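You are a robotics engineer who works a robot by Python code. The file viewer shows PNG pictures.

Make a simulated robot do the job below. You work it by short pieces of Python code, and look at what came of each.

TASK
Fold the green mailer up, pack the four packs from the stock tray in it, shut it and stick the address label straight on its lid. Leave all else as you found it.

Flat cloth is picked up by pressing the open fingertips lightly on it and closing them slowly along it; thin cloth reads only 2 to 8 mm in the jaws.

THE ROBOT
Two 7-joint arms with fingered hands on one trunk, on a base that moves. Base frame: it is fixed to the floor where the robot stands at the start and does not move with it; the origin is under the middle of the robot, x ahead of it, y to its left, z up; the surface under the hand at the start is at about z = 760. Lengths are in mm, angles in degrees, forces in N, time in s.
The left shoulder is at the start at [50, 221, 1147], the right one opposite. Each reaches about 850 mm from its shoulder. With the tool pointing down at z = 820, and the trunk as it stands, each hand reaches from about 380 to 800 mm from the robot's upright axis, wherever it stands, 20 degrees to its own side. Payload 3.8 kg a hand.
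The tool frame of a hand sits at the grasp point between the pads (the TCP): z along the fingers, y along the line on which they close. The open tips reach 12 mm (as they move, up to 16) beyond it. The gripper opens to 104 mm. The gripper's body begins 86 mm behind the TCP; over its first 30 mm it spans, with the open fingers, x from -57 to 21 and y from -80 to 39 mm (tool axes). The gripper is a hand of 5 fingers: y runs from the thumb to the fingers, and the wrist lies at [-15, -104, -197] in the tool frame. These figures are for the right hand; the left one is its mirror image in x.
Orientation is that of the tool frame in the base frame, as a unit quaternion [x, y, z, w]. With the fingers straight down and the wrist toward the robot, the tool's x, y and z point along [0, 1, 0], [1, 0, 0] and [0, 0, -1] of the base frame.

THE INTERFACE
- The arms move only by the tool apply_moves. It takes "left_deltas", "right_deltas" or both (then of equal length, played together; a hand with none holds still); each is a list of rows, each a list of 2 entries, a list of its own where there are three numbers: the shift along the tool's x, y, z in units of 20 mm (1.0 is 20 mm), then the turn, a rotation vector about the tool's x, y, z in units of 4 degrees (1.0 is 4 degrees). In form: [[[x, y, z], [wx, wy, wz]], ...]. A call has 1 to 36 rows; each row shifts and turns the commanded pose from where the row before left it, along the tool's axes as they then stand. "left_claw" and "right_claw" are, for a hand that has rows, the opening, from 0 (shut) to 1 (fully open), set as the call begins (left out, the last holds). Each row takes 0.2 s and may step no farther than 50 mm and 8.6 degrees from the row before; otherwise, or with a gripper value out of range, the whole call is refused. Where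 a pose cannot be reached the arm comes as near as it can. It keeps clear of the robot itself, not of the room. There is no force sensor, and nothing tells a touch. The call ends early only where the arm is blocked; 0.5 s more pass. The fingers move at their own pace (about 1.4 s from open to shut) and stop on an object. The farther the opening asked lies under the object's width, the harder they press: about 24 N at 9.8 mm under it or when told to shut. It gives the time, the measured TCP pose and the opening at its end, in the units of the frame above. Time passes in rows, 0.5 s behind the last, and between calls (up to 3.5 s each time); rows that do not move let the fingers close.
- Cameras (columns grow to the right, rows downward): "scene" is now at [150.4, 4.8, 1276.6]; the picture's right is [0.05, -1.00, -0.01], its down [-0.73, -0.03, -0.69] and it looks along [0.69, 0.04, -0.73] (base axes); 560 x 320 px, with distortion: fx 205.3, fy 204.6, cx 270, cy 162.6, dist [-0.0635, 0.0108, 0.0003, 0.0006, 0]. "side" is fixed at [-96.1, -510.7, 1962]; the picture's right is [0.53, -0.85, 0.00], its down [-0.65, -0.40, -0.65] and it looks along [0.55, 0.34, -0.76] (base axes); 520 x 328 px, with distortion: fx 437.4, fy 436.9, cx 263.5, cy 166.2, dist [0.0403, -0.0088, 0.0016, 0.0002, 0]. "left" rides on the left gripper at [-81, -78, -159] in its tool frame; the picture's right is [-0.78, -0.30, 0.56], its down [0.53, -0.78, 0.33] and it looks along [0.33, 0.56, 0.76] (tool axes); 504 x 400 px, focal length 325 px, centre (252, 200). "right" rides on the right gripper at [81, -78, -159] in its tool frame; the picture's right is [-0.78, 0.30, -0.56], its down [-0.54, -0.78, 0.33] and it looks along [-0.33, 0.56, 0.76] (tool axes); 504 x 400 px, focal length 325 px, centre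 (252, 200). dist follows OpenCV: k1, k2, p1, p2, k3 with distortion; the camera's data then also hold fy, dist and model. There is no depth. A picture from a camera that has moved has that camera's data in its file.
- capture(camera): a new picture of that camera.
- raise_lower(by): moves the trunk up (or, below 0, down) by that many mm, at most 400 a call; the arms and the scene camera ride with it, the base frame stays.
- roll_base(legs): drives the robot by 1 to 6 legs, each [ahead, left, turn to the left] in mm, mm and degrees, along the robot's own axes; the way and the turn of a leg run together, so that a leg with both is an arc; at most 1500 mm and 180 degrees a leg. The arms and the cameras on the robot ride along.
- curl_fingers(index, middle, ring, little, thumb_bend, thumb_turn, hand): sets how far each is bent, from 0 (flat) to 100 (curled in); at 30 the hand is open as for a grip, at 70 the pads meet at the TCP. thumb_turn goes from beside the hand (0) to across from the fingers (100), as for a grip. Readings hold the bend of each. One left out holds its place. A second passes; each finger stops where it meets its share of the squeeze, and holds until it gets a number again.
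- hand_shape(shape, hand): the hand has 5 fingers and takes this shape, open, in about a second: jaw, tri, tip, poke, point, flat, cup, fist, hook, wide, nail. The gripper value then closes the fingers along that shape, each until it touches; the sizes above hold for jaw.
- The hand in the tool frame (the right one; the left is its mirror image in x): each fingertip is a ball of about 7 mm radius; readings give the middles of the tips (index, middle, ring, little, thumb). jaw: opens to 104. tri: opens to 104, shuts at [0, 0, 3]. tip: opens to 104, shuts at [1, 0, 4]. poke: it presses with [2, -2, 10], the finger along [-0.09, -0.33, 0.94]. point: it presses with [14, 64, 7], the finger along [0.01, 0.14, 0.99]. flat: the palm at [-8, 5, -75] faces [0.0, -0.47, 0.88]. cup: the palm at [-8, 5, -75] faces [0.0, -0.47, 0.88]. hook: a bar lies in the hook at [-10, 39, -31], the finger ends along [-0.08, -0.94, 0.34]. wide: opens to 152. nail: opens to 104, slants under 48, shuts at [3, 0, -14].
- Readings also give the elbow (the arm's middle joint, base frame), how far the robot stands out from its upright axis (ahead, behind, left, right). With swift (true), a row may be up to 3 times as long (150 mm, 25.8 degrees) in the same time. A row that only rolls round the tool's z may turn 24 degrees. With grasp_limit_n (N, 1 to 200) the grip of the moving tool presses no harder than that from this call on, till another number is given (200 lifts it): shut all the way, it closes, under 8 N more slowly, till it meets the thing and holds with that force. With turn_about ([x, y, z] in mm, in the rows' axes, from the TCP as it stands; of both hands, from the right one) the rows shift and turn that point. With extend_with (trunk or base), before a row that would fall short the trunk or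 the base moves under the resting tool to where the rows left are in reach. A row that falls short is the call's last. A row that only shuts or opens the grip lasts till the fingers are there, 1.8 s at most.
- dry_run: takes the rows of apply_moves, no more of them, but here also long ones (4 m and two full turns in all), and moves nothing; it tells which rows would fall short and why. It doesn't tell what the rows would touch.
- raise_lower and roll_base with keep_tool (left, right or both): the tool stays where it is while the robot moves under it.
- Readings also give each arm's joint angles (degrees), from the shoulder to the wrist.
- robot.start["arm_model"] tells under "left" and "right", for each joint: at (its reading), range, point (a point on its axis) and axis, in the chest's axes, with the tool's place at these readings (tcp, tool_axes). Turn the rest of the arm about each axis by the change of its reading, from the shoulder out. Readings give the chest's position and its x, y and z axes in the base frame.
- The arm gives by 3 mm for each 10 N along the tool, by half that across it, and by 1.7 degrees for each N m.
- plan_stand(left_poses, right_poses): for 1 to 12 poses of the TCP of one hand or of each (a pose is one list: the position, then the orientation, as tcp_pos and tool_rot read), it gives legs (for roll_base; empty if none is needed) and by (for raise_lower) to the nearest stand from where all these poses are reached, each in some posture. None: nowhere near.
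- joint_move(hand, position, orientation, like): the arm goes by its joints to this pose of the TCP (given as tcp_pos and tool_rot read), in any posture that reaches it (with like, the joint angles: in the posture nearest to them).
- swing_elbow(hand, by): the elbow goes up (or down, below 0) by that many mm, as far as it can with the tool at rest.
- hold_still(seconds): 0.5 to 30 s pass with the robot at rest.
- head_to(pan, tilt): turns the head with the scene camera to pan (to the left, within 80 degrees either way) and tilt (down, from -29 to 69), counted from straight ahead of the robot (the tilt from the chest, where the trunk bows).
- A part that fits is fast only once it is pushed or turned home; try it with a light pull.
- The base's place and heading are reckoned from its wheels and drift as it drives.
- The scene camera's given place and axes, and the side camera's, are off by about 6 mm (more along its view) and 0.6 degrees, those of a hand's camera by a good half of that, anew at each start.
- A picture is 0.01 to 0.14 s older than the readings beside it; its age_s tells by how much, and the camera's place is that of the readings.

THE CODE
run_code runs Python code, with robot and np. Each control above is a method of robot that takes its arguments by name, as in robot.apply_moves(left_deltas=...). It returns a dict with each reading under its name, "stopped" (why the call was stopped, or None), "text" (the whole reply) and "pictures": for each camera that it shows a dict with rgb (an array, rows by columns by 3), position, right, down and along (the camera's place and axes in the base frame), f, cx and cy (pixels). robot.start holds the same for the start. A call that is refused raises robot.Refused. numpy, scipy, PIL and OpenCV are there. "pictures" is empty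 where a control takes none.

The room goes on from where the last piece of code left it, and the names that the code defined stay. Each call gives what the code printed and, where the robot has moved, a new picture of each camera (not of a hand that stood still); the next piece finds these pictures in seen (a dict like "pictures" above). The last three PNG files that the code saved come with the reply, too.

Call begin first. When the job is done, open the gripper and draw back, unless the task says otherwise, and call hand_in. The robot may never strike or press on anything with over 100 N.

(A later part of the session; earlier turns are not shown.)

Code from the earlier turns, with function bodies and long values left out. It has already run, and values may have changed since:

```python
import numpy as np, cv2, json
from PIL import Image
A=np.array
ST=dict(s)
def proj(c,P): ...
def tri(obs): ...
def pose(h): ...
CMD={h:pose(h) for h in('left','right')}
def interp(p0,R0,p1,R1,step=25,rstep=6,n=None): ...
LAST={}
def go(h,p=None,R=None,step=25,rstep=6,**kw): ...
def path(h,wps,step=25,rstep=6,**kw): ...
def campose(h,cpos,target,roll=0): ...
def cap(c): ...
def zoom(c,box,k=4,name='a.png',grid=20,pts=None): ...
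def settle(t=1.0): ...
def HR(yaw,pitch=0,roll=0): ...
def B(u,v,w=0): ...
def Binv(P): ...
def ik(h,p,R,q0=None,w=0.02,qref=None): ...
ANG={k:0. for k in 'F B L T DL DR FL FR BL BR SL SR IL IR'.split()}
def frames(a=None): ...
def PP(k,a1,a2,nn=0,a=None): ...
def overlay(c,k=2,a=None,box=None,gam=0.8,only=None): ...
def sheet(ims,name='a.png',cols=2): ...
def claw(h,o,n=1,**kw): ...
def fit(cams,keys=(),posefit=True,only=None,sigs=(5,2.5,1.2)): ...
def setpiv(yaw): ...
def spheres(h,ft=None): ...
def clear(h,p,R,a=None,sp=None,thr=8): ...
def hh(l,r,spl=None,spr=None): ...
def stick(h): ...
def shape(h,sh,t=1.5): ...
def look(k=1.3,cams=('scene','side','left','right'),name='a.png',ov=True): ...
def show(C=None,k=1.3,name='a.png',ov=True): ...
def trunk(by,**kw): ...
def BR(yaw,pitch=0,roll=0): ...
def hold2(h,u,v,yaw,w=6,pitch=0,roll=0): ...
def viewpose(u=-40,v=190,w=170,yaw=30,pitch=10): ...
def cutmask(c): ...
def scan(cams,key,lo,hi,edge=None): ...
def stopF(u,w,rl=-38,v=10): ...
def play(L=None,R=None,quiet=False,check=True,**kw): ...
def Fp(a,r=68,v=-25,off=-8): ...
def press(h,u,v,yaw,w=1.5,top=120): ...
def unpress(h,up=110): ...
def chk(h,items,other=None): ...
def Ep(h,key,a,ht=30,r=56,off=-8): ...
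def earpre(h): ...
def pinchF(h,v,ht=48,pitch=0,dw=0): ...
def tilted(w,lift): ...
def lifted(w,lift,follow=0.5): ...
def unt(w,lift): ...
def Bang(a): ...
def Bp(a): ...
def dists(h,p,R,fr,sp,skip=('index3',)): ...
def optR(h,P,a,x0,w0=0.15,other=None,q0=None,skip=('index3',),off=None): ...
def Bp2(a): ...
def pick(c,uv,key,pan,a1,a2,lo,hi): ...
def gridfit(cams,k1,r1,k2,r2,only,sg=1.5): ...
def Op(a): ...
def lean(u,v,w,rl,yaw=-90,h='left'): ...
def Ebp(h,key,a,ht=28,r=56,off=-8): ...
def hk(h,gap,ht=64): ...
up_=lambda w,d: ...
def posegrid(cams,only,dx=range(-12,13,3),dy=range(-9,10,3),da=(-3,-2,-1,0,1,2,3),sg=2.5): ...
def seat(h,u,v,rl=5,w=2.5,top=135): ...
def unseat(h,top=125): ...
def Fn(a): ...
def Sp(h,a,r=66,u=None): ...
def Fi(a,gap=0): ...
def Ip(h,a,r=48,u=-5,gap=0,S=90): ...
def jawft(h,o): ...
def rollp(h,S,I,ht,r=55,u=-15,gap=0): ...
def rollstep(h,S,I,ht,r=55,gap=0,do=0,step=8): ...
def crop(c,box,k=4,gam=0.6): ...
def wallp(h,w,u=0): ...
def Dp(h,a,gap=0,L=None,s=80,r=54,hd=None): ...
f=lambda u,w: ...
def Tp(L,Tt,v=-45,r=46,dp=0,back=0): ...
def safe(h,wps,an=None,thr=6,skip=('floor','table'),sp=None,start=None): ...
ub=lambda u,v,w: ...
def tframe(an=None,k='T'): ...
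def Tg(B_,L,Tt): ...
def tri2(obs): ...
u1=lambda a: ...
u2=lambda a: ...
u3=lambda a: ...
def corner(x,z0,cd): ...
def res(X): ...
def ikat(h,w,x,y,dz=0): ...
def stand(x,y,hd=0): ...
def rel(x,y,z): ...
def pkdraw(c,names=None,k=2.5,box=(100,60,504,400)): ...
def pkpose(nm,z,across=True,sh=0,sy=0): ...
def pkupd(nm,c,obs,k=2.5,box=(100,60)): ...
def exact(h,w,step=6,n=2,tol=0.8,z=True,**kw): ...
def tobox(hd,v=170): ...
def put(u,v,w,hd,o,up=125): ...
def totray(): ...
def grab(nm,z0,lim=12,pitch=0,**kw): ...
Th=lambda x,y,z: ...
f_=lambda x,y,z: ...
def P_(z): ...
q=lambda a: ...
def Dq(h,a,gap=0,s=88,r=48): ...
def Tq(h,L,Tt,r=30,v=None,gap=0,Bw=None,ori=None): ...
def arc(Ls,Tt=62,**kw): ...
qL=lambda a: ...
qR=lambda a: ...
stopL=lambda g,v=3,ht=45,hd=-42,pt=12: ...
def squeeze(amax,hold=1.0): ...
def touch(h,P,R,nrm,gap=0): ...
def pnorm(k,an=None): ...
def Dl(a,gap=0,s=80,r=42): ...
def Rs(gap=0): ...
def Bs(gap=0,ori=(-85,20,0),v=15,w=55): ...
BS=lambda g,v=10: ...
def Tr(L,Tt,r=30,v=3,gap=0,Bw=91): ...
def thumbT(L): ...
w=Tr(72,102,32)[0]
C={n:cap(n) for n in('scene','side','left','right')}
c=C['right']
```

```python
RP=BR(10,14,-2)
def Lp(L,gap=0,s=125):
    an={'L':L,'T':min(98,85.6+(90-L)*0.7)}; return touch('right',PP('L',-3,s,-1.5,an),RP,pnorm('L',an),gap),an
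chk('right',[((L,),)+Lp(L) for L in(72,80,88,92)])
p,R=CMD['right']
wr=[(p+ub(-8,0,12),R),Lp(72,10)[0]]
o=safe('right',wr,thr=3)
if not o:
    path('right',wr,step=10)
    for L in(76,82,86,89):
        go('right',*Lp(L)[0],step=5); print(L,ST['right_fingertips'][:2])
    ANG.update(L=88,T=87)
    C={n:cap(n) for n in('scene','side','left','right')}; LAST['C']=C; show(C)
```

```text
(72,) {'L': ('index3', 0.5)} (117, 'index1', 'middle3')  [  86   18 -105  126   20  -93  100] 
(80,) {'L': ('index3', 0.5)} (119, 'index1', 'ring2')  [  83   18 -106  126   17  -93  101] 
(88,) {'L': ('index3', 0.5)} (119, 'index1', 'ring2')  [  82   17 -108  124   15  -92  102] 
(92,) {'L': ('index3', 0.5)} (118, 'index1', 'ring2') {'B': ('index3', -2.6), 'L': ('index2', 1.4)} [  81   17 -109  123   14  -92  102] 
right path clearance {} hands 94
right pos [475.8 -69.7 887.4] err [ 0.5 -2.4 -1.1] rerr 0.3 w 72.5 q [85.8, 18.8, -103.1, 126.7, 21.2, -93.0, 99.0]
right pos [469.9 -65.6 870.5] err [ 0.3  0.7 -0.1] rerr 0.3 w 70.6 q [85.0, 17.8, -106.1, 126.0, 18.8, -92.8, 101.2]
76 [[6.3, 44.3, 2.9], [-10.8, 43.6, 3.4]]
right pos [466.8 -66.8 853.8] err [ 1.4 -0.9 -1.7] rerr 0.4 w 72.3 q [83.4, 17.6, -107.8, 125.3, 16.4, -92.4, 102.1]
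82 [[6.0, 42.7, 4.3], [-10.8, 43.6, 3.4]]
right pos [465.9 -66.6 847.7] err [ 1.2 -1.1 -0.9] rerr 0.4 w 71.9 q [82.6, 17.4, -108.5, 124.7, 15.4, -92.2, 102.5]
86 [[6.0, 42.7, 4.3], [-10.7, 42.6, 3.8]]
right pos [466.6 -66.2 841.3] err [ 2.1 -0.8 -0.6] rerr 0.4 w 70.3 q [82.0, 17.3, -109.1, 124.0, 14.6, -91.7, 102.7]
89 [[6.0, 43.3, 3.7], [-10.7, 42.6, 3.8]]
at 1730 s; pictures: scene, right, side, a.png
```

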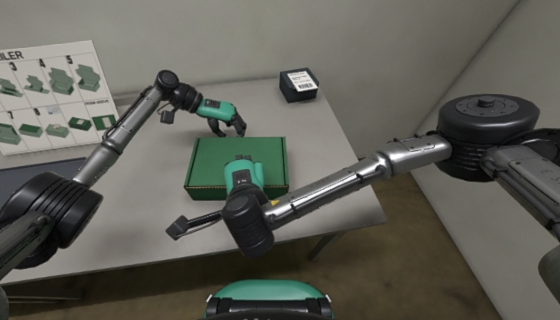

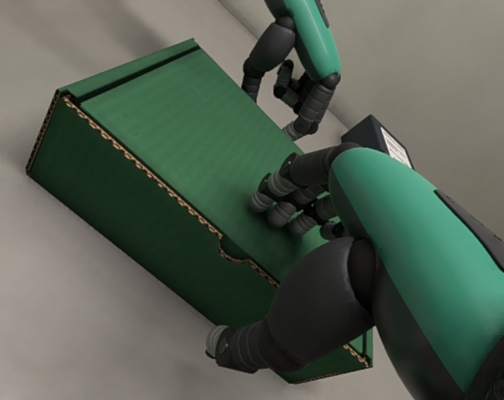

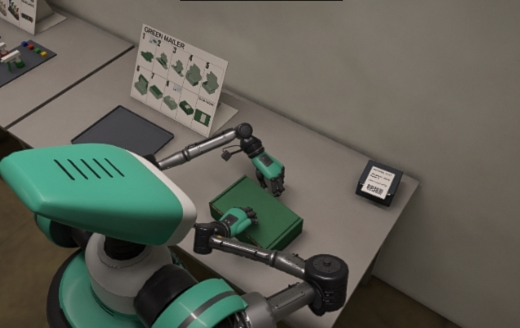

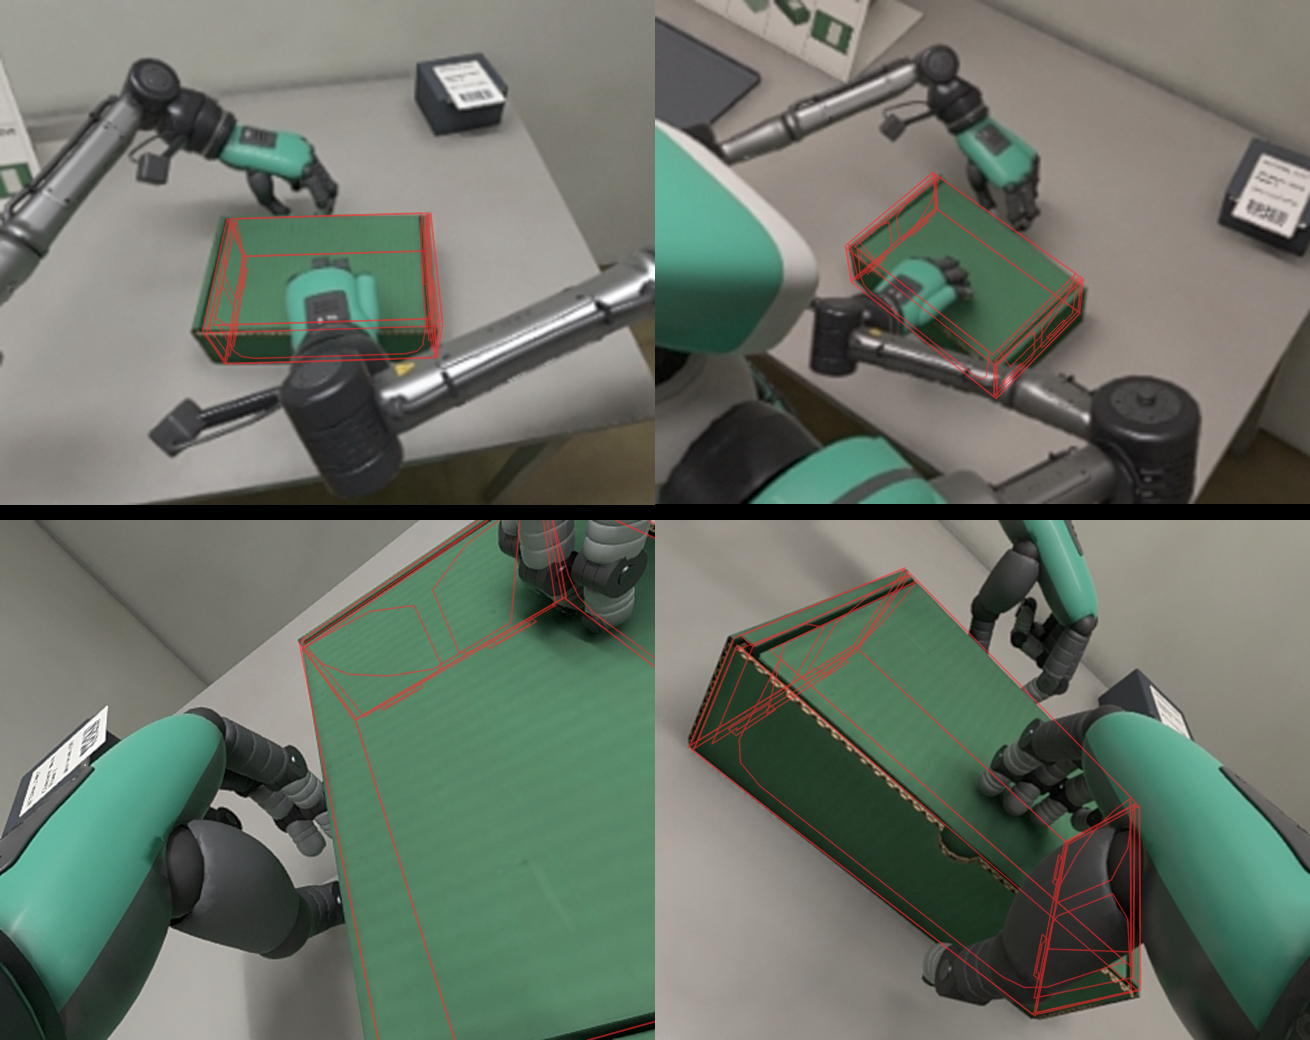

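```python
for L in(90.5,92,93.2):
    go('right',*Lp(L)[0],step=5); print(L,ST['right_fingertips'][:2])
    if pose('right')[0][2]-CMD['right'][0][2]>1.5: break
settle(8); c_press=cap('right')
p,R=CMD['right']; path('right',[(p+A([0,0,12]),R),(p+A([0,0,35]),R)],step=6); c_rel=cap('right'); settle(5)
ANG.update(L=88,T=87)
C={n:cap(n) for n in('scene','side','left','right')}; LAST['C']=C
sheet([crop(c_press,(10,10,260,260),3.4),crop(C['right'],(10,30,260,280),3.4),crop(C['left'],(200,0,450,250),3.4),overlay(C['right'],3.4,box=(10,30,260,280),only=['L','F','PL'])])
```

```text
right pos [464.3 -66.2 838.4] err [ 0.2 -0.8  0.5] rerr 0.4 w 70.7 q [81.7, 17.3, -109.5, 123.9, 13.9, -91.6, 102.9]
90.5 [[6.0, 43.3, 3.7], [-10.7, 42.6, 3.8]]
right pos [465.  -67.5 837.4] err [ 1.  -2.2  2.8] rerr 0.7 w 70.8 q [81.4, 17.1, -109.8, 123.7, 13.3, -91.8, 103.2]
92 [[6.0, 43.3, 3.7], [-10.1, 43.9, 2.9]]
right pos [463.7 -66.6 868.3] err [-0.3 -1.3 -1.3] rerr 0.2 w 70.6 q [84.2, 17.9, -106.0, 127.0, 18.3, -93.9, 101.3]
at 1746 s; pictures: scene, right, side, a.png
```

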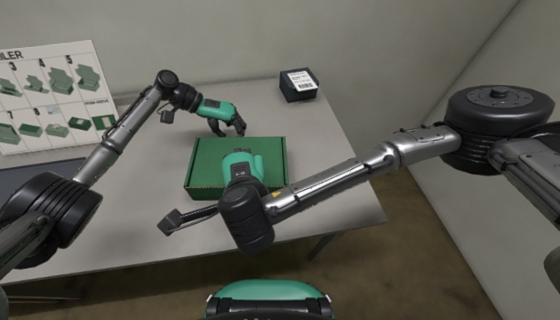

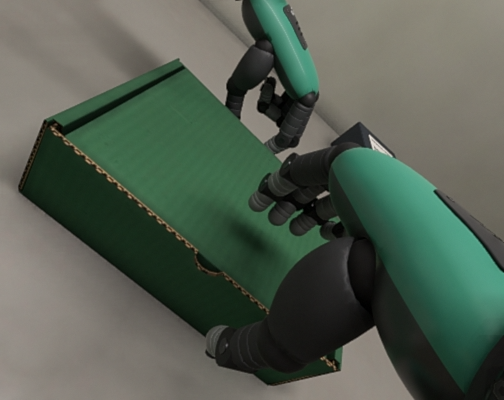

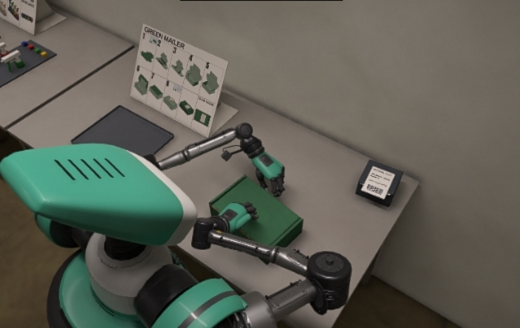

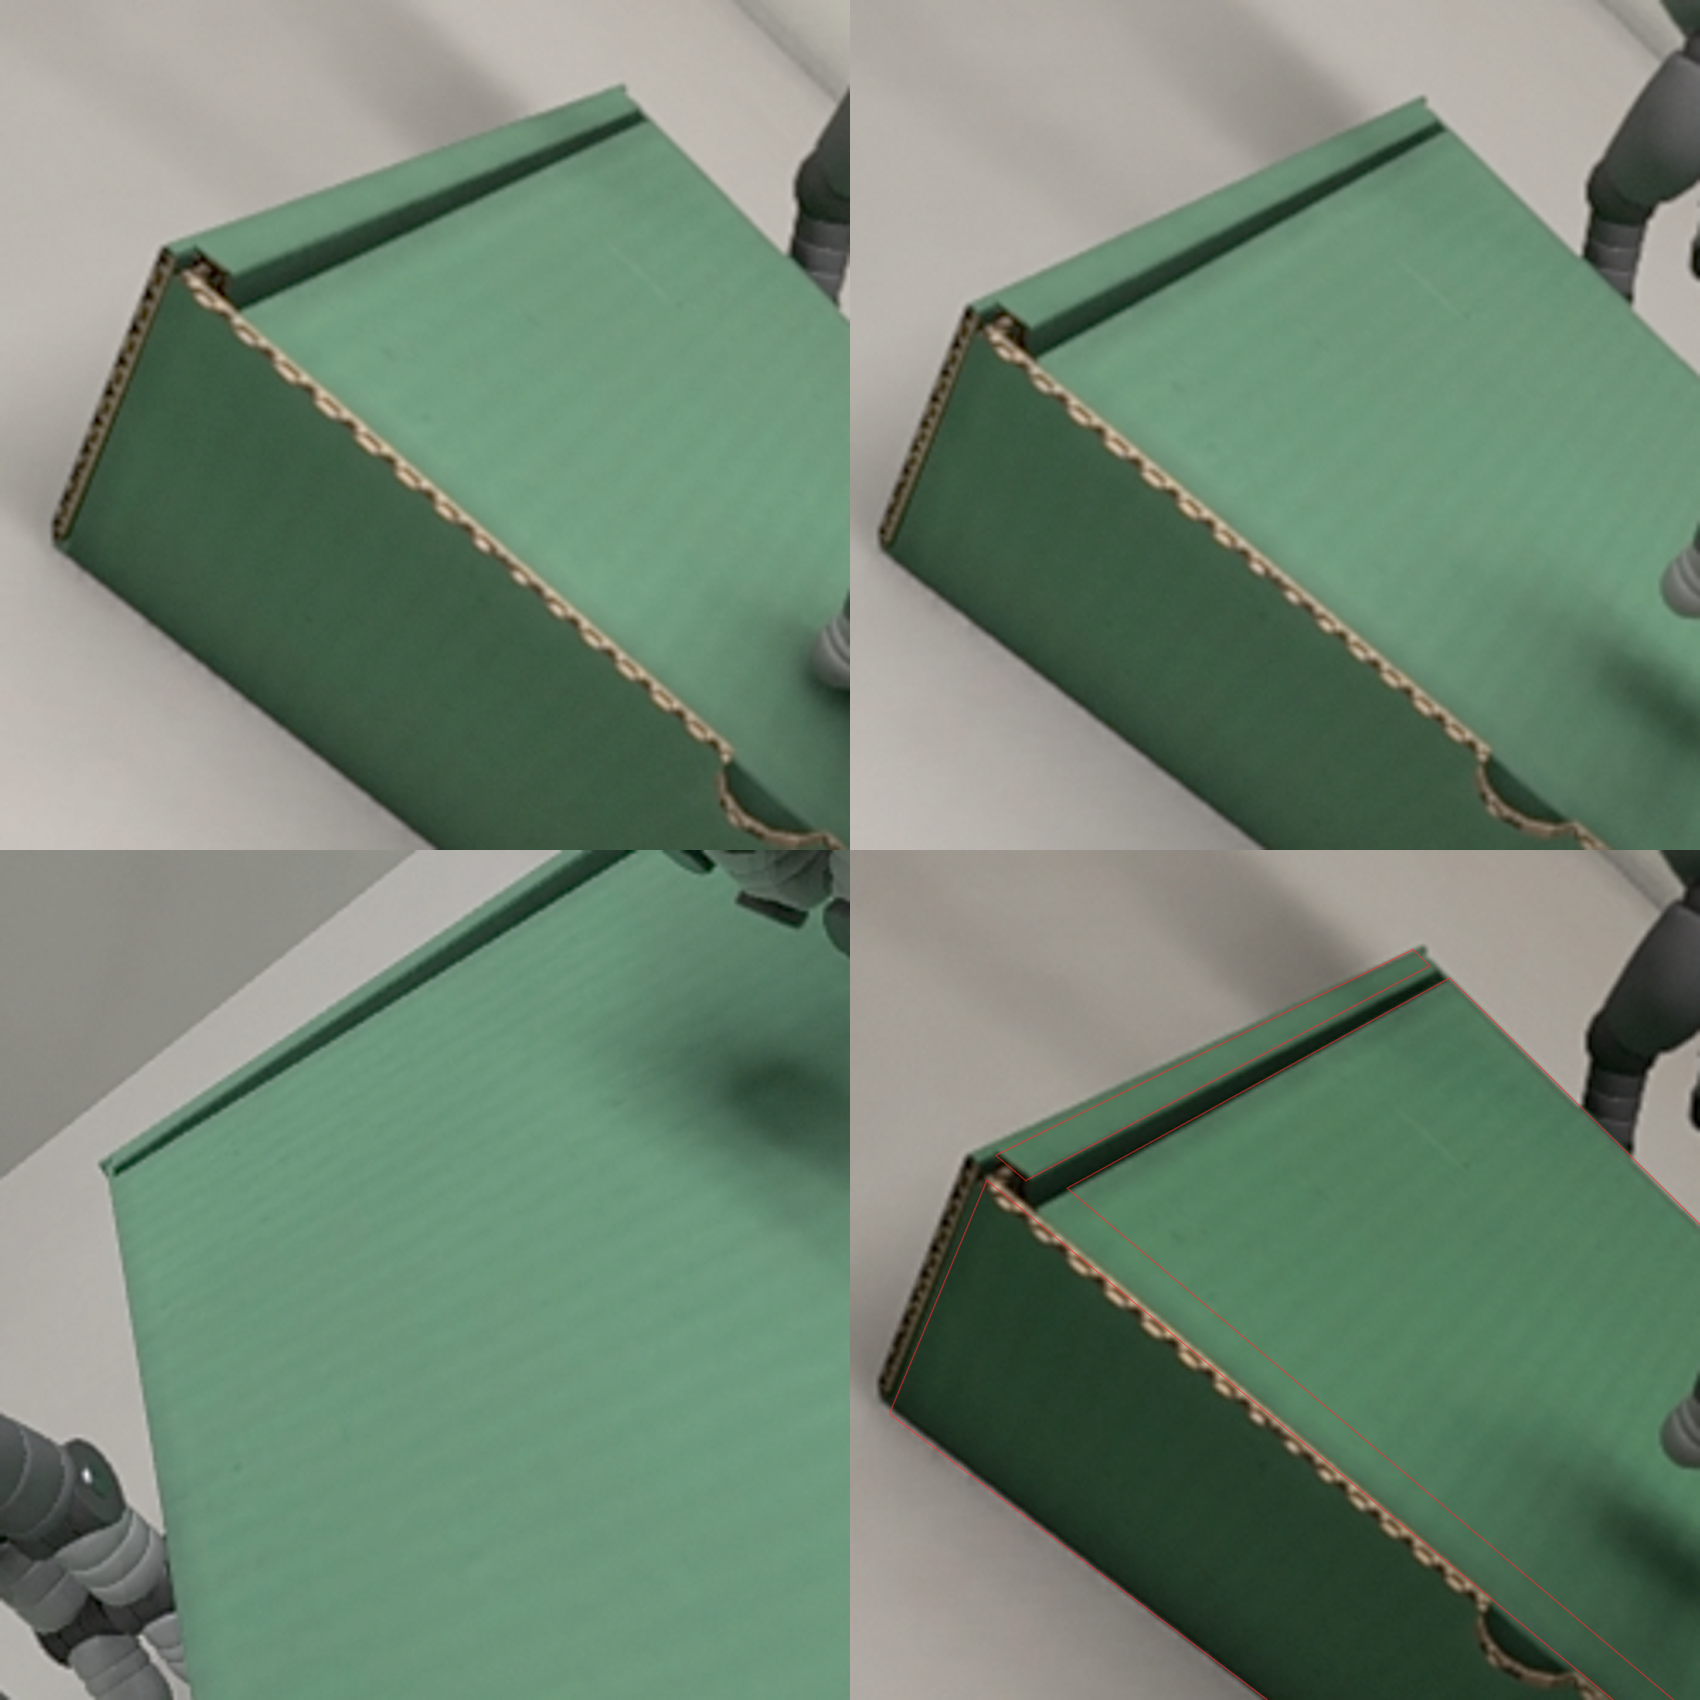

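```python
ANG.update(L=90,T=86)
p,R=CMD['left']
wl=[(p+ub(10,0,3),R),(p+ub(12,40,60),R),(B(40,200,170),BR(-70,10))]
safe('left',wl[1:],start=wl[0]); path('left',wl,step=15)
p,R=CMD['right']
wr=[(p+A([0,0,40]),R),(B(-20,-170,190),BR(25,5))]
safe('right',wr); path('right',wr,step=20)
C=look(); fit([C['left'],C['right']],(),only=['F','L','PL','PR','SL','SR'],sigs=(2.5,1.2))
```

```text
left path clearance {} hands 133
left pos [628.5 116.2 930.5] err [ 1.9 -1.3  0.5] rerr 0.3 w 15.8 q [30.9, 57.9, -13.2, 97.7, 99.0, -76.9, -52.8]
right path clearance {} hands 180
right pos [ 503.8 -239.5  949.4] err [ 0.5 -3.1 -0.6] rerr 0.3 w 70.6 q [97.2, 61.3, -95.9, 132.5, 52.8, -57.4, 55.1]
fit [553.  -72.1 760. ] -11.72 {}
at 1752 s; pictures: scene, right, left, side, a.png
```

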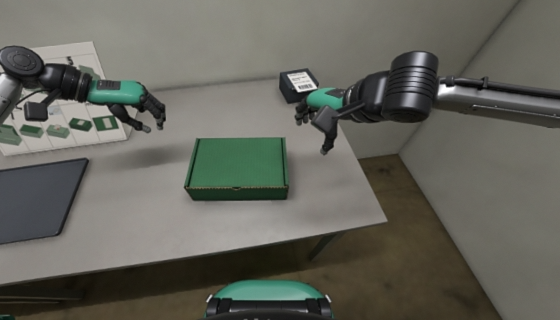

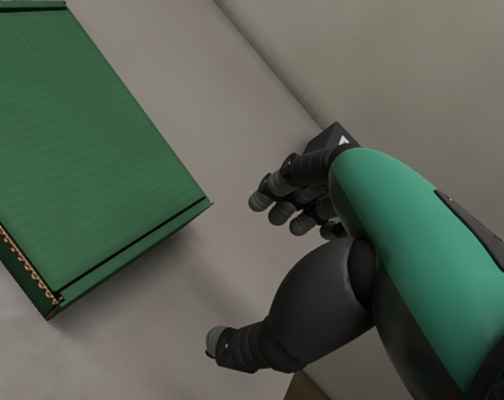

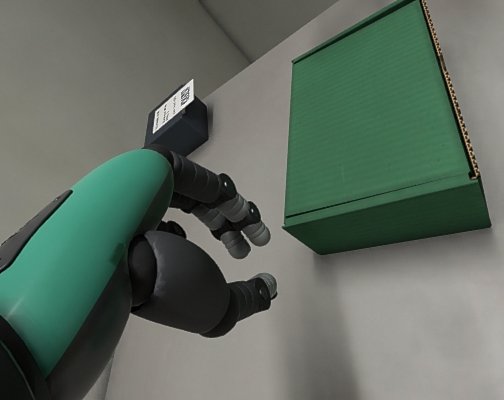

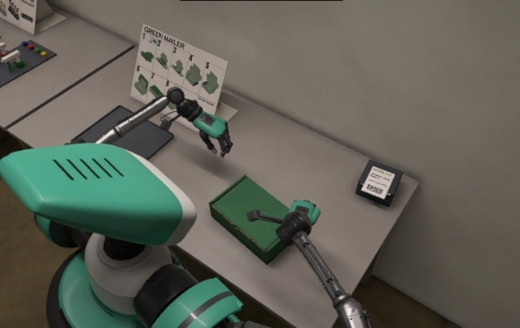

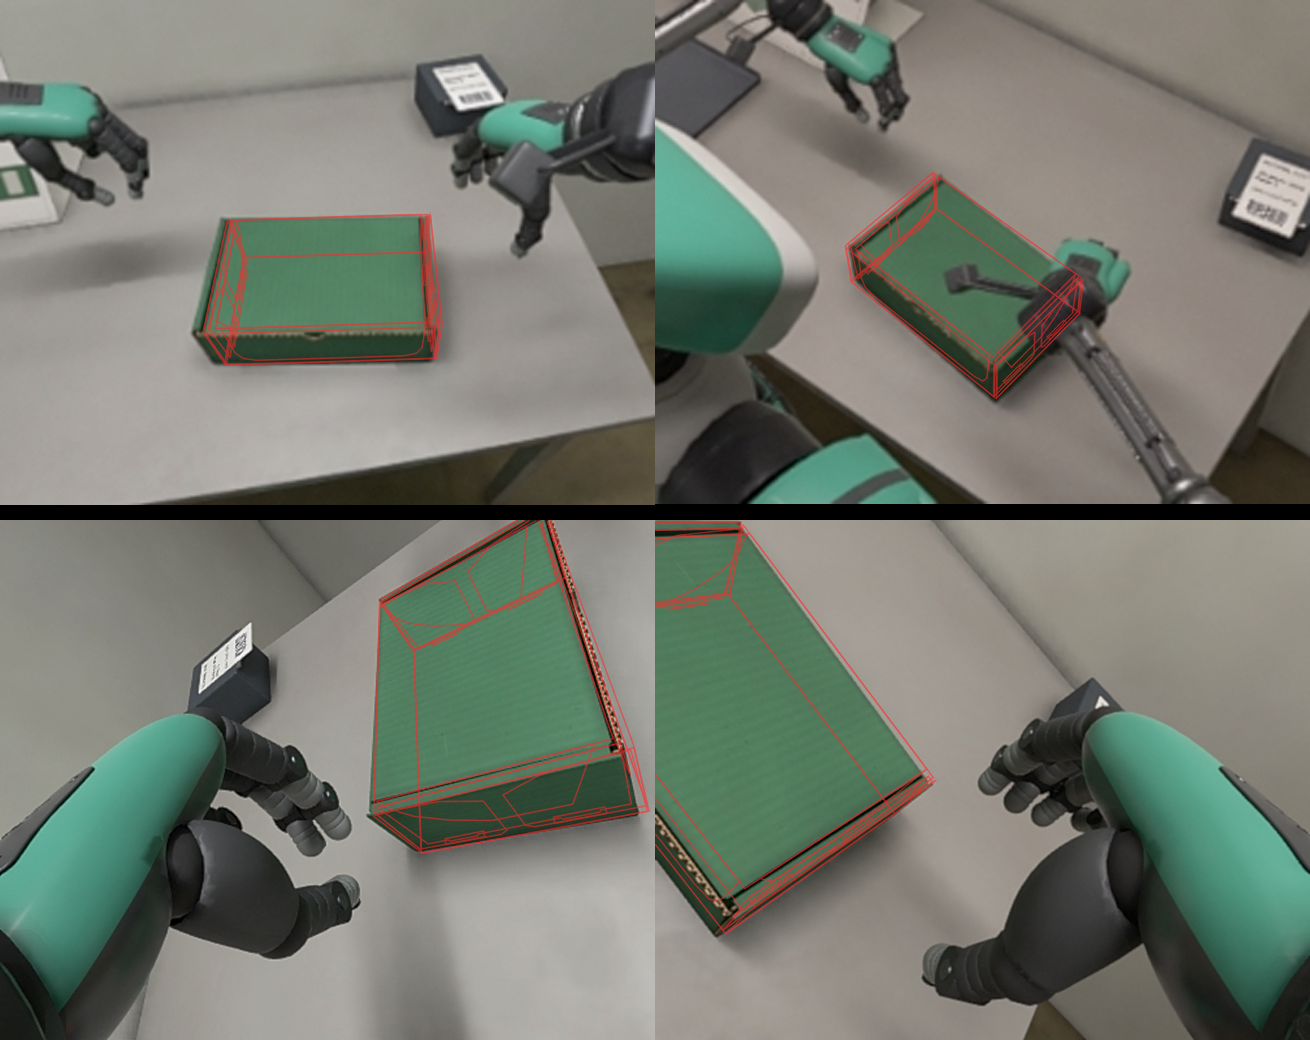

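```python
P=tri([(C['scene'],(106,124)),(C['side'],(202,118))]); print(P)
P=A(P[0] if isinstance(P,tuple) else P)
for rl in(-60,-45,-30,0):
    w=campose('left',P+A([-270,-20,150]),P,rl); q_,e=ik('left',*w)
    sp=spheres('left'); W=w[0]+w[1].apply(sp[0]); print(rl,w[0].round(),q_.round(),round(e,1),'max x',W[:,0].max().round(),'min z',W[:,2].min().round(),clear('left',*w,thr=20))
```

```text
(array([810.07689739, 340.02425703, 818.25049769]), [4.720418223028265, 3.6077795944618716])
-60 [701. 300. 862.] [-14.  32.  15. 101. 149.  13. -19.] 0.0 max x 714.0 min z 822.0 {}
-45 [697. 305. 855.] [-17.  38.  15.  98. 143.   7. -20.] 0.0 max x 711.0 min z 828.0 {}
-30 [694. 312. 850.] [-19.  44.  16.  96. 135.   2. -20.] 0.0 max x 708.0 min z 833.0 {}
0 [690. 329. 845.] [ -5.  27.  34.  93.  80. -36. -13.] 0.0 max x 705.0 min z 836.0 {}
at 1752 s; pictures: none, as the robot has not moved
```

```python
w=campose('left',P+A([-265,-10,185]),P+A([0,20,0]),0)
mid=(A([640,200,930.]),interp(*CMD['left'],*w,n=2)[0][1])
safe('left',[mid,w]); path('left',[mid,w],step=20)
c=cap('left'); u,v=proj(c,P); print(u,v)
Image.fromarray(crop(c,(int(u)-150,int(v)-90,int(u)+70,int(v)+70),7,0.9)).save('a.png')
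```

```text
left path clearance {} hands 316
left pos [679.6 343.3 865.3] err [-1.4 -0.2  0. ] rerr 0.4 w 15.8 q [-19.2, 44.9, 29.2, 97.6, 78.8, -24.9, 12.0]
271.7860729801183 202.44633115302932
at 1756 s; pictures: scene, left, side, a.png
```

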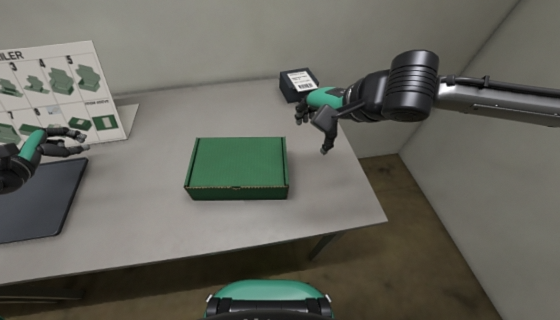

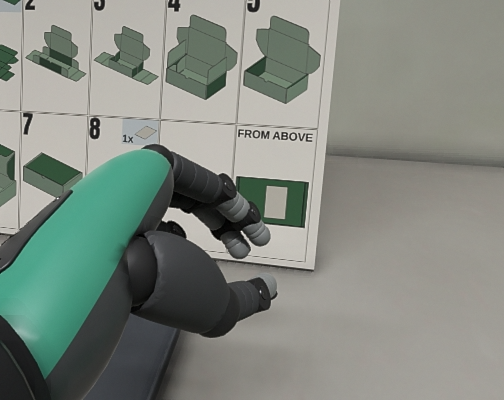

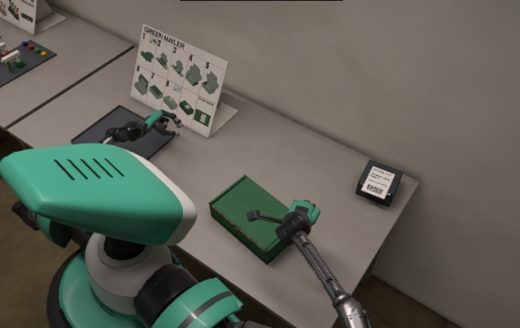

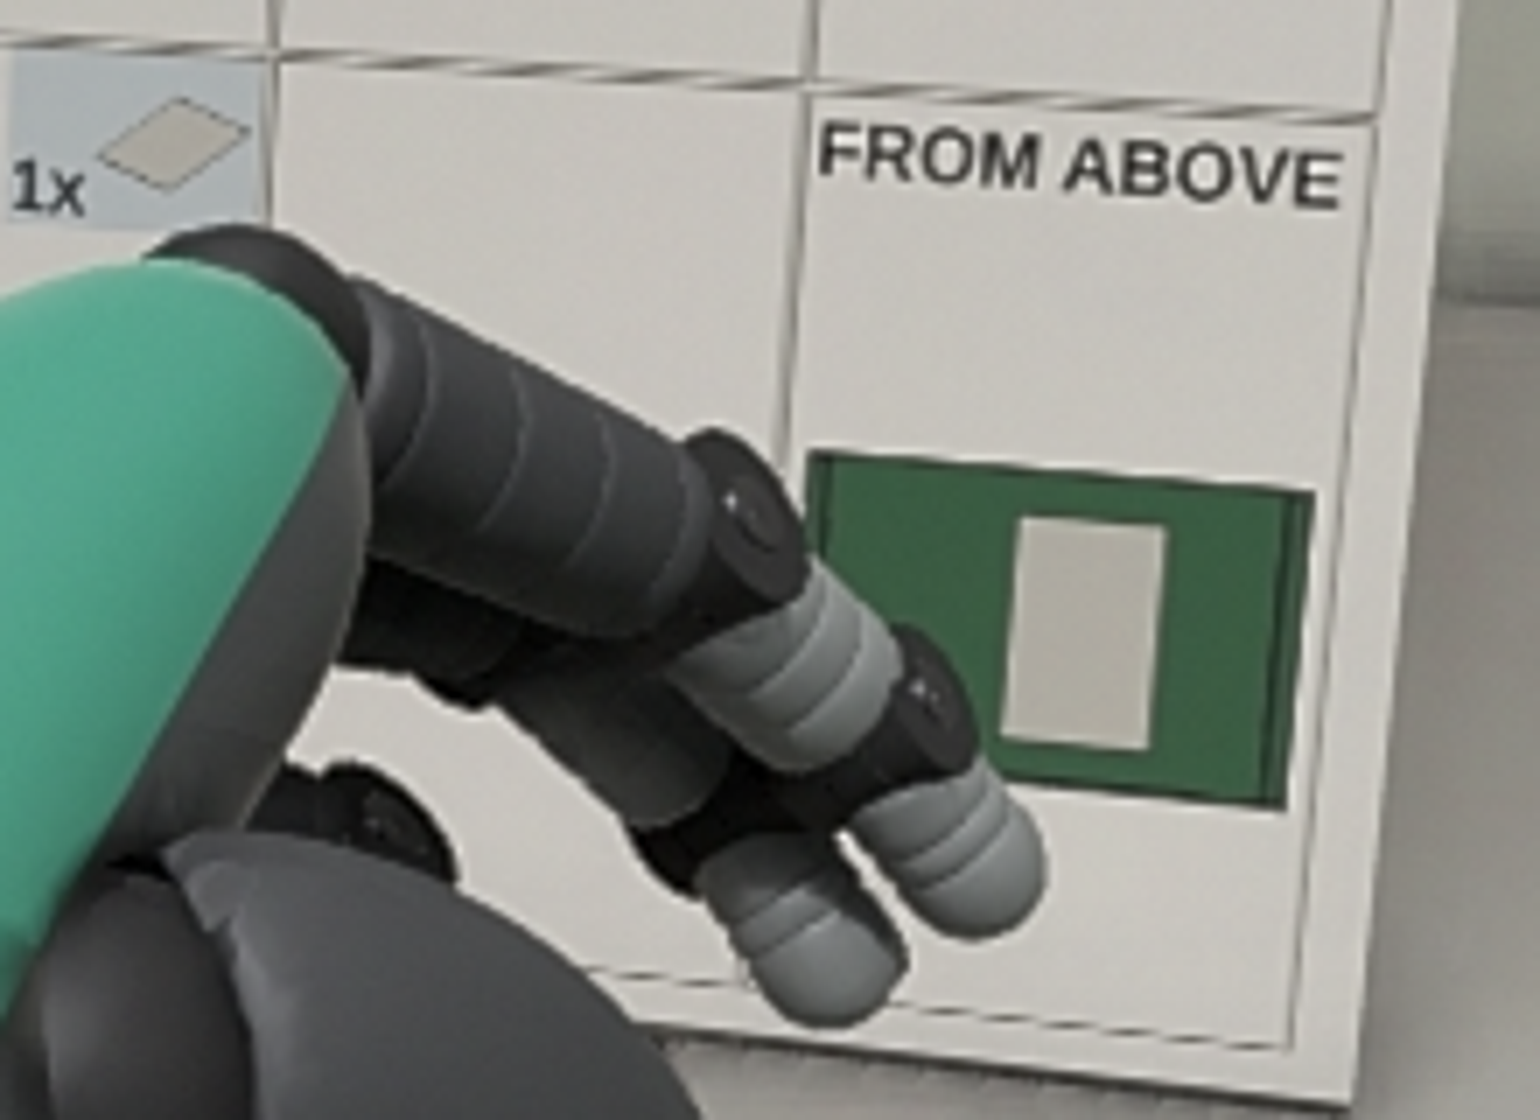

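```python
w=campose('left',P+A([-262,55,175]),P+A([0,125,-70]),0)
sp=spheres('left'); W=w[0]+w[1].apply(sp[0]); print(w[0].round(),W[:,0].max().round(),W[:,2].min().round())
if W[:,2].min()>805 and W[:,0].max()<730:
    go('left',*w,step=15)
    c=cap('left'); u,v=proj(c,P); print(u,v); CARD=c
    Image.fromarray(crop(c,(130,30,470,220),5,0.9)).save('a.png')
```

```text
[662. 424. 839.] 679.0 833.0
left pos [661.5 424.9 838.7] err [-0.9  1.3 -0.3] rerr 0.1 w 15.8 q [-21.4, 46.6, 34.1, 89.9, 77.2, -29.4, 17.0]
384.98512250678004 166.76703395094367
at 1758 s; pictures: scene, left, side, a.png
```

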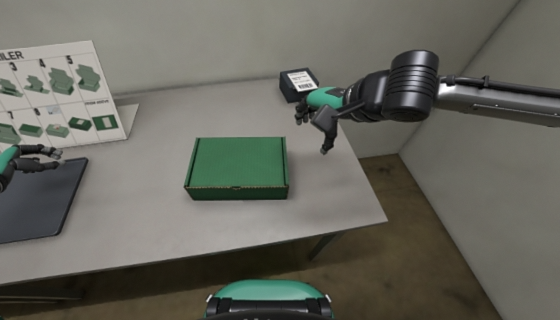

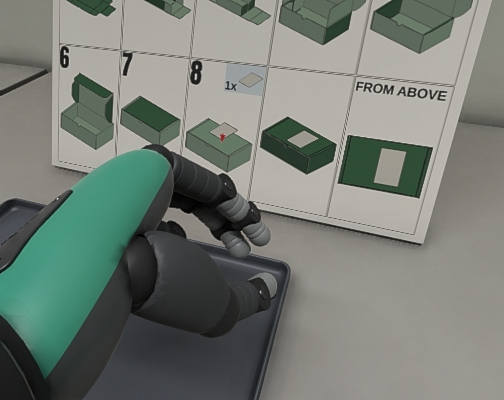

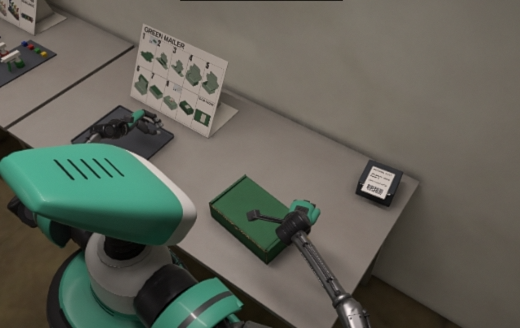

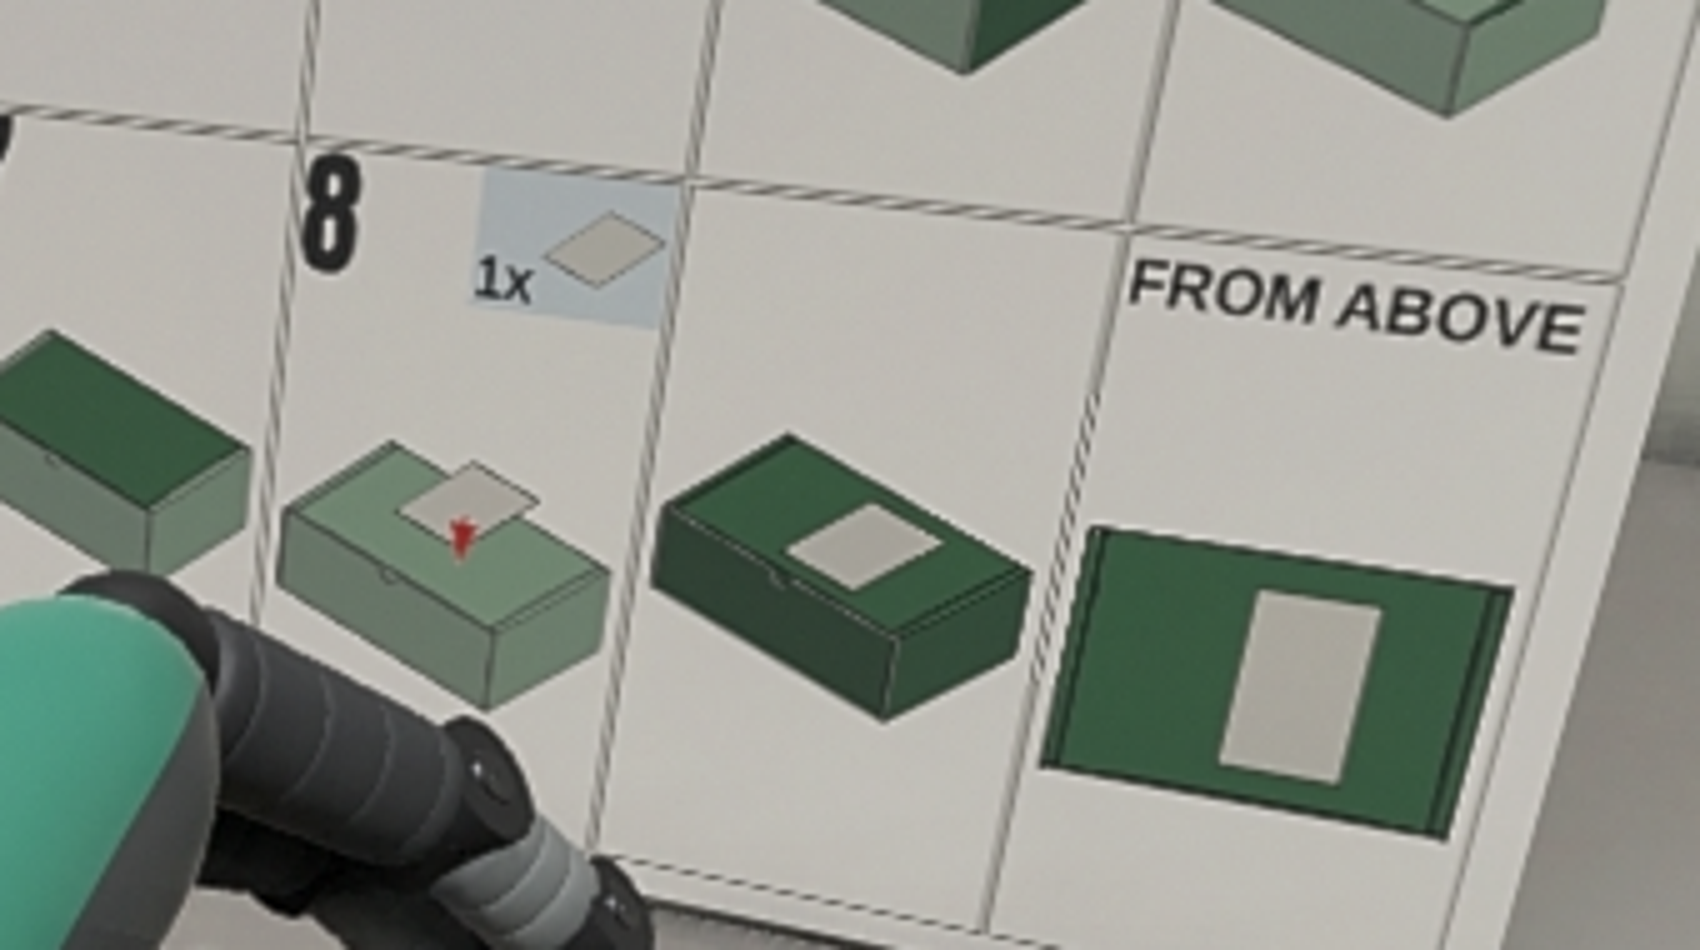

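```python
src=A([[1091,525],[1514,588],[1447,842],[1040,767]],np.float32); dst=A([[82,128],[82,-128],[-82,-128],[-82,128]],np.float32)
H=cv2.getPerspectiveTransform(src,dst)
lab=cv2.perspectiveTransform(A([[[1259,589],[1383,608],[1337,786],[1219,764]]],np.float32),H)[0]
print(lab.round(1),lab.mean(0))
wl=[(CMD['left'][0]+A([-30,-20,70]),CMD['left'][1]),(B(-20,260,190),BR(-45,12))]
safe('left',wl); path('left',wl,step=20)
print(ST['robot x, y, heading'],ST['chest position'])
cs=cap('scene'); sd=cap('side')
sheet([zoom(cs,(265,55,335,115),12,None,10),zoom(sd,(345,150,415,215),12,None,10)])
```

```text
[[ 57.6  17.4]
 [ 57.7 -57.4]
 [-59.  -56.4]
 [-58.5  17. ]] [ -0.5463724 -19.869362 ]
left path clearance {} hands 372
left pos [586.8 187.3 948. ] err [ 0.5  0.8 -2. ] rerr 0.3 w 15.8 q [-23.9, 69.4, 34.1, 116.1, 101.8, -57.4, -37.1]
[89.0, -55.4, -12.3] [95.2, -54.1, 1168.5]
at 1762 s; pictures: scene, left, side, a.png
```

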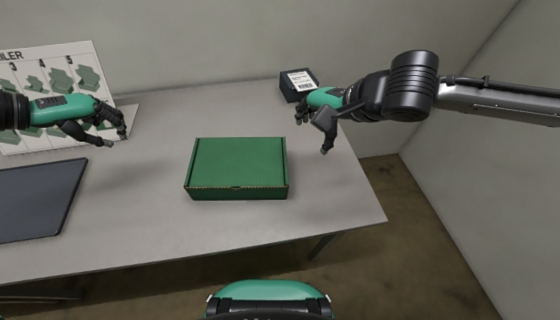

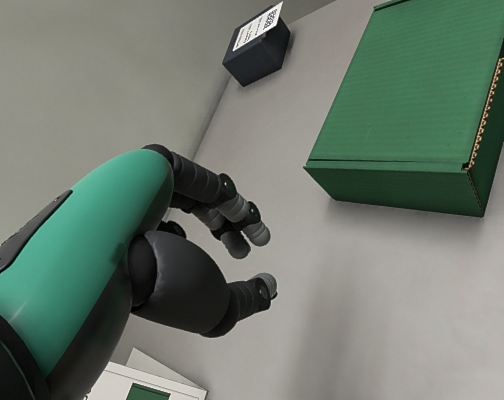

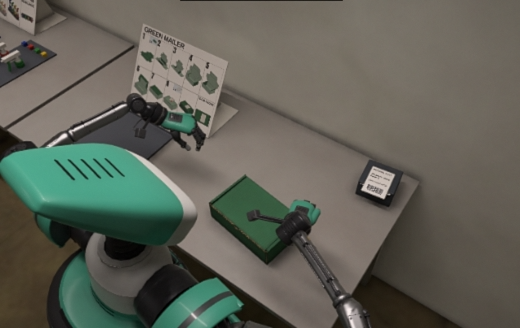

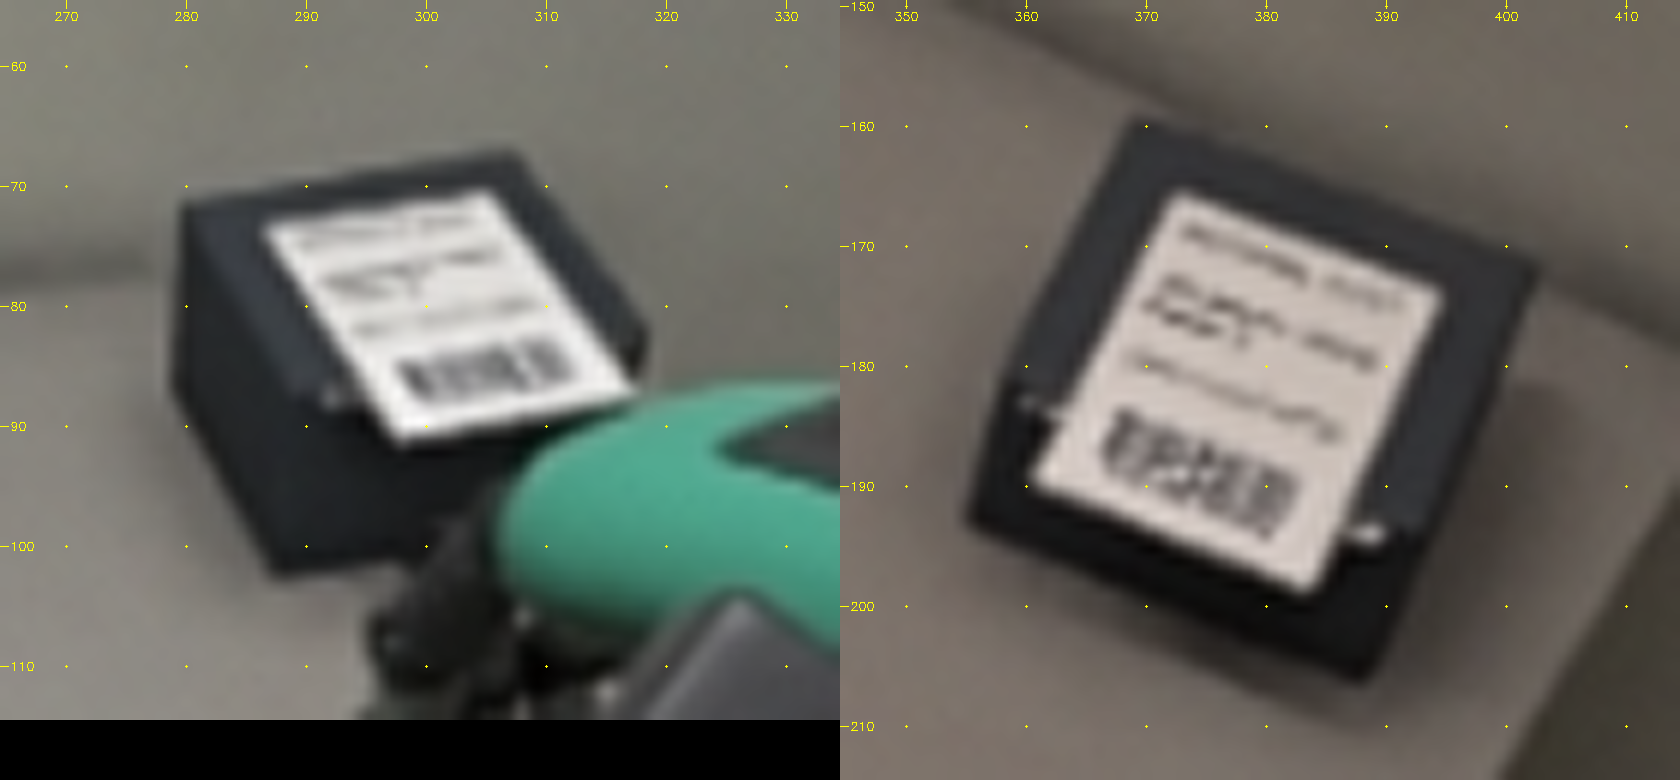

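```python
cl=cap('left')
Image.fromarray(zoom(cl,(210,0,310,95),10,None,10)).save('a.png')
S=[(286.3,73.3),(304.8,70.3),(317.8,87.5),(297.8,91.7)]; D=[(372.3,165.2),(394.8,173.7),(383.7,199.2),(360.3,189.7)]
for s,d in zip(S,D): print(tri([(cs,s),(sd,d)]))
for s,d in[((279.5,71.5),(368.7,159)),((307.3,67),(402.8,171.5)),((287.2,102.7),(354.8,193))]: print(tri([(cs,s),(sd,d)]))
```

```text
(array([ 937.08265273, -308.16210975,  822.17057323]), [2.3195134468351997, 2.628086954237239])
(array([ 942.53095867, -387.05071444,  822.12412687]), [2.392579147958618, 2.824368280084757])
(array([ 821.10792374, -396.73648427,  822.90503325]), [2.2499884504171965, 2.585353267812649])
(array([ 817.33415818, -317.85445399,  820.06260187]), [1.8512539512267971, 2.0432097003114125])
(array([ 958.70941389, -285.90699189,  820.19158569]), [2.311166187800434, 2.6070043792689845])
(array([ 967.49976766, -406.25964998,  820.38792372]), [2.336718215781821, 2.8041028414419467])
(array([ 856.42373272, -294.18091862,  742.51308949]), [1.887793717865942, 2.1783282378169777])
at 1762 s; pictures: a.png
```

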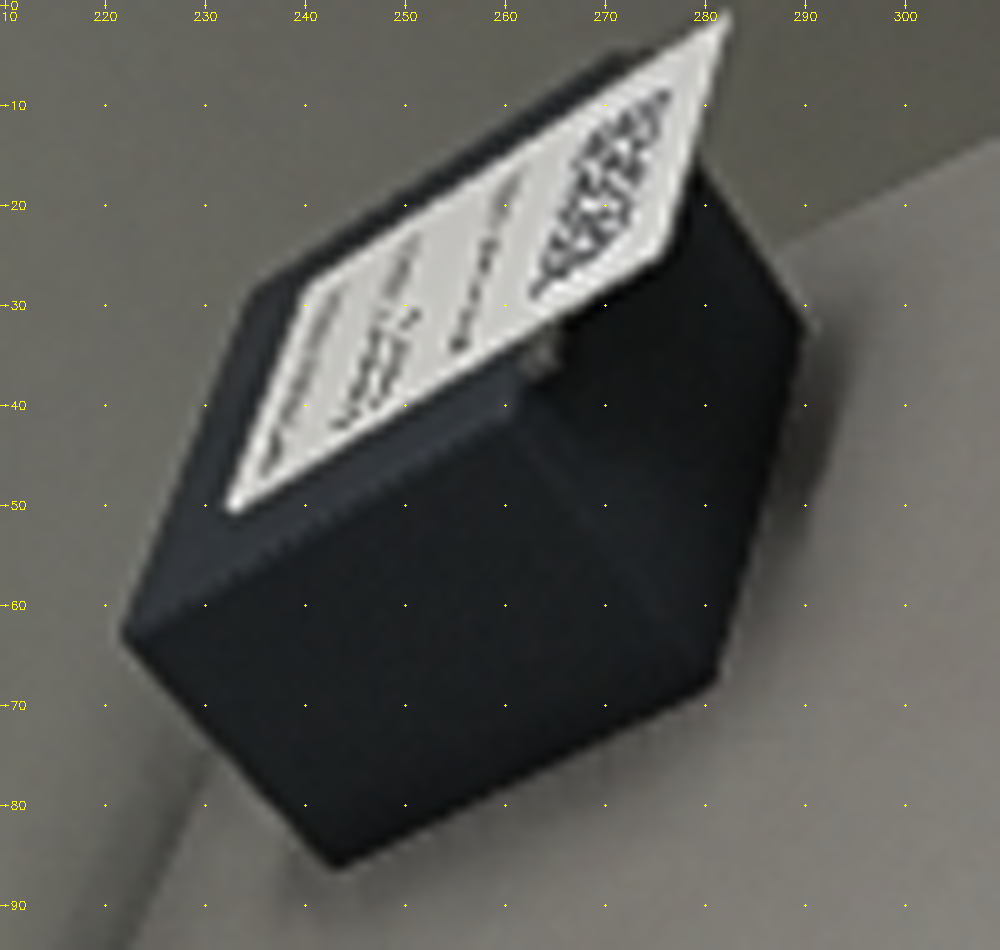

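```python
shape('right','tri'); claw('right',0.4); settle(0.5); print(ST['right_fingertips'])
LY=-4.0
w1=(A([660,-400,900.]),HR(LY,35))
safe('right',[(A([540,-330,930.]),HR(5,20)),w1]); path('right',[(A([540,-330,930.]),HR(5,20)),w1],step=20)
c1=cap('right')
w2=(A([725,-400,880.]),HR(LY,45)); go('right',*w2,step=15); c2=cap('right')
sheet([crop(c1,(0,0,504,400),1.8,0.8),crop(c2,(0,0,504,400),1.8,0.8)])
```

```text
right tri [[9.3, 58.7, 3.2], [-7.5, 58.7, 3.8], [-25.4, -6.8, -55.8], [-36.6, -8.3, -60.4], [0.4, -58.9, 2.7]]
[[8.7, 27.1, 4.3], [-8.9, 27.6, 3.7], [-25.4, -6.8, -55.8], [-37.2, -7.9, -62.0], [0.1, -29.0, 3.8]]
right path clearance {} hands 382
right pos [ 662.2 -401.6  897.4] err [ 2.2 -1.6 -2.6] rerr 0.2 w 41.6 q [75.9, 61.4, -91.8, 104.2, -7.8, -35.0, 94.0]
right pos [ 725.7 -400.7  878.2] err [ 0.7 -0.7 -1.8] rerr 0.4 w 41.6 q [66.4, 48.9, -84.2, 85.9, -34.1, -31.9, 111.9]
at 1772 s; pictures: scene, right, side, a.png
```

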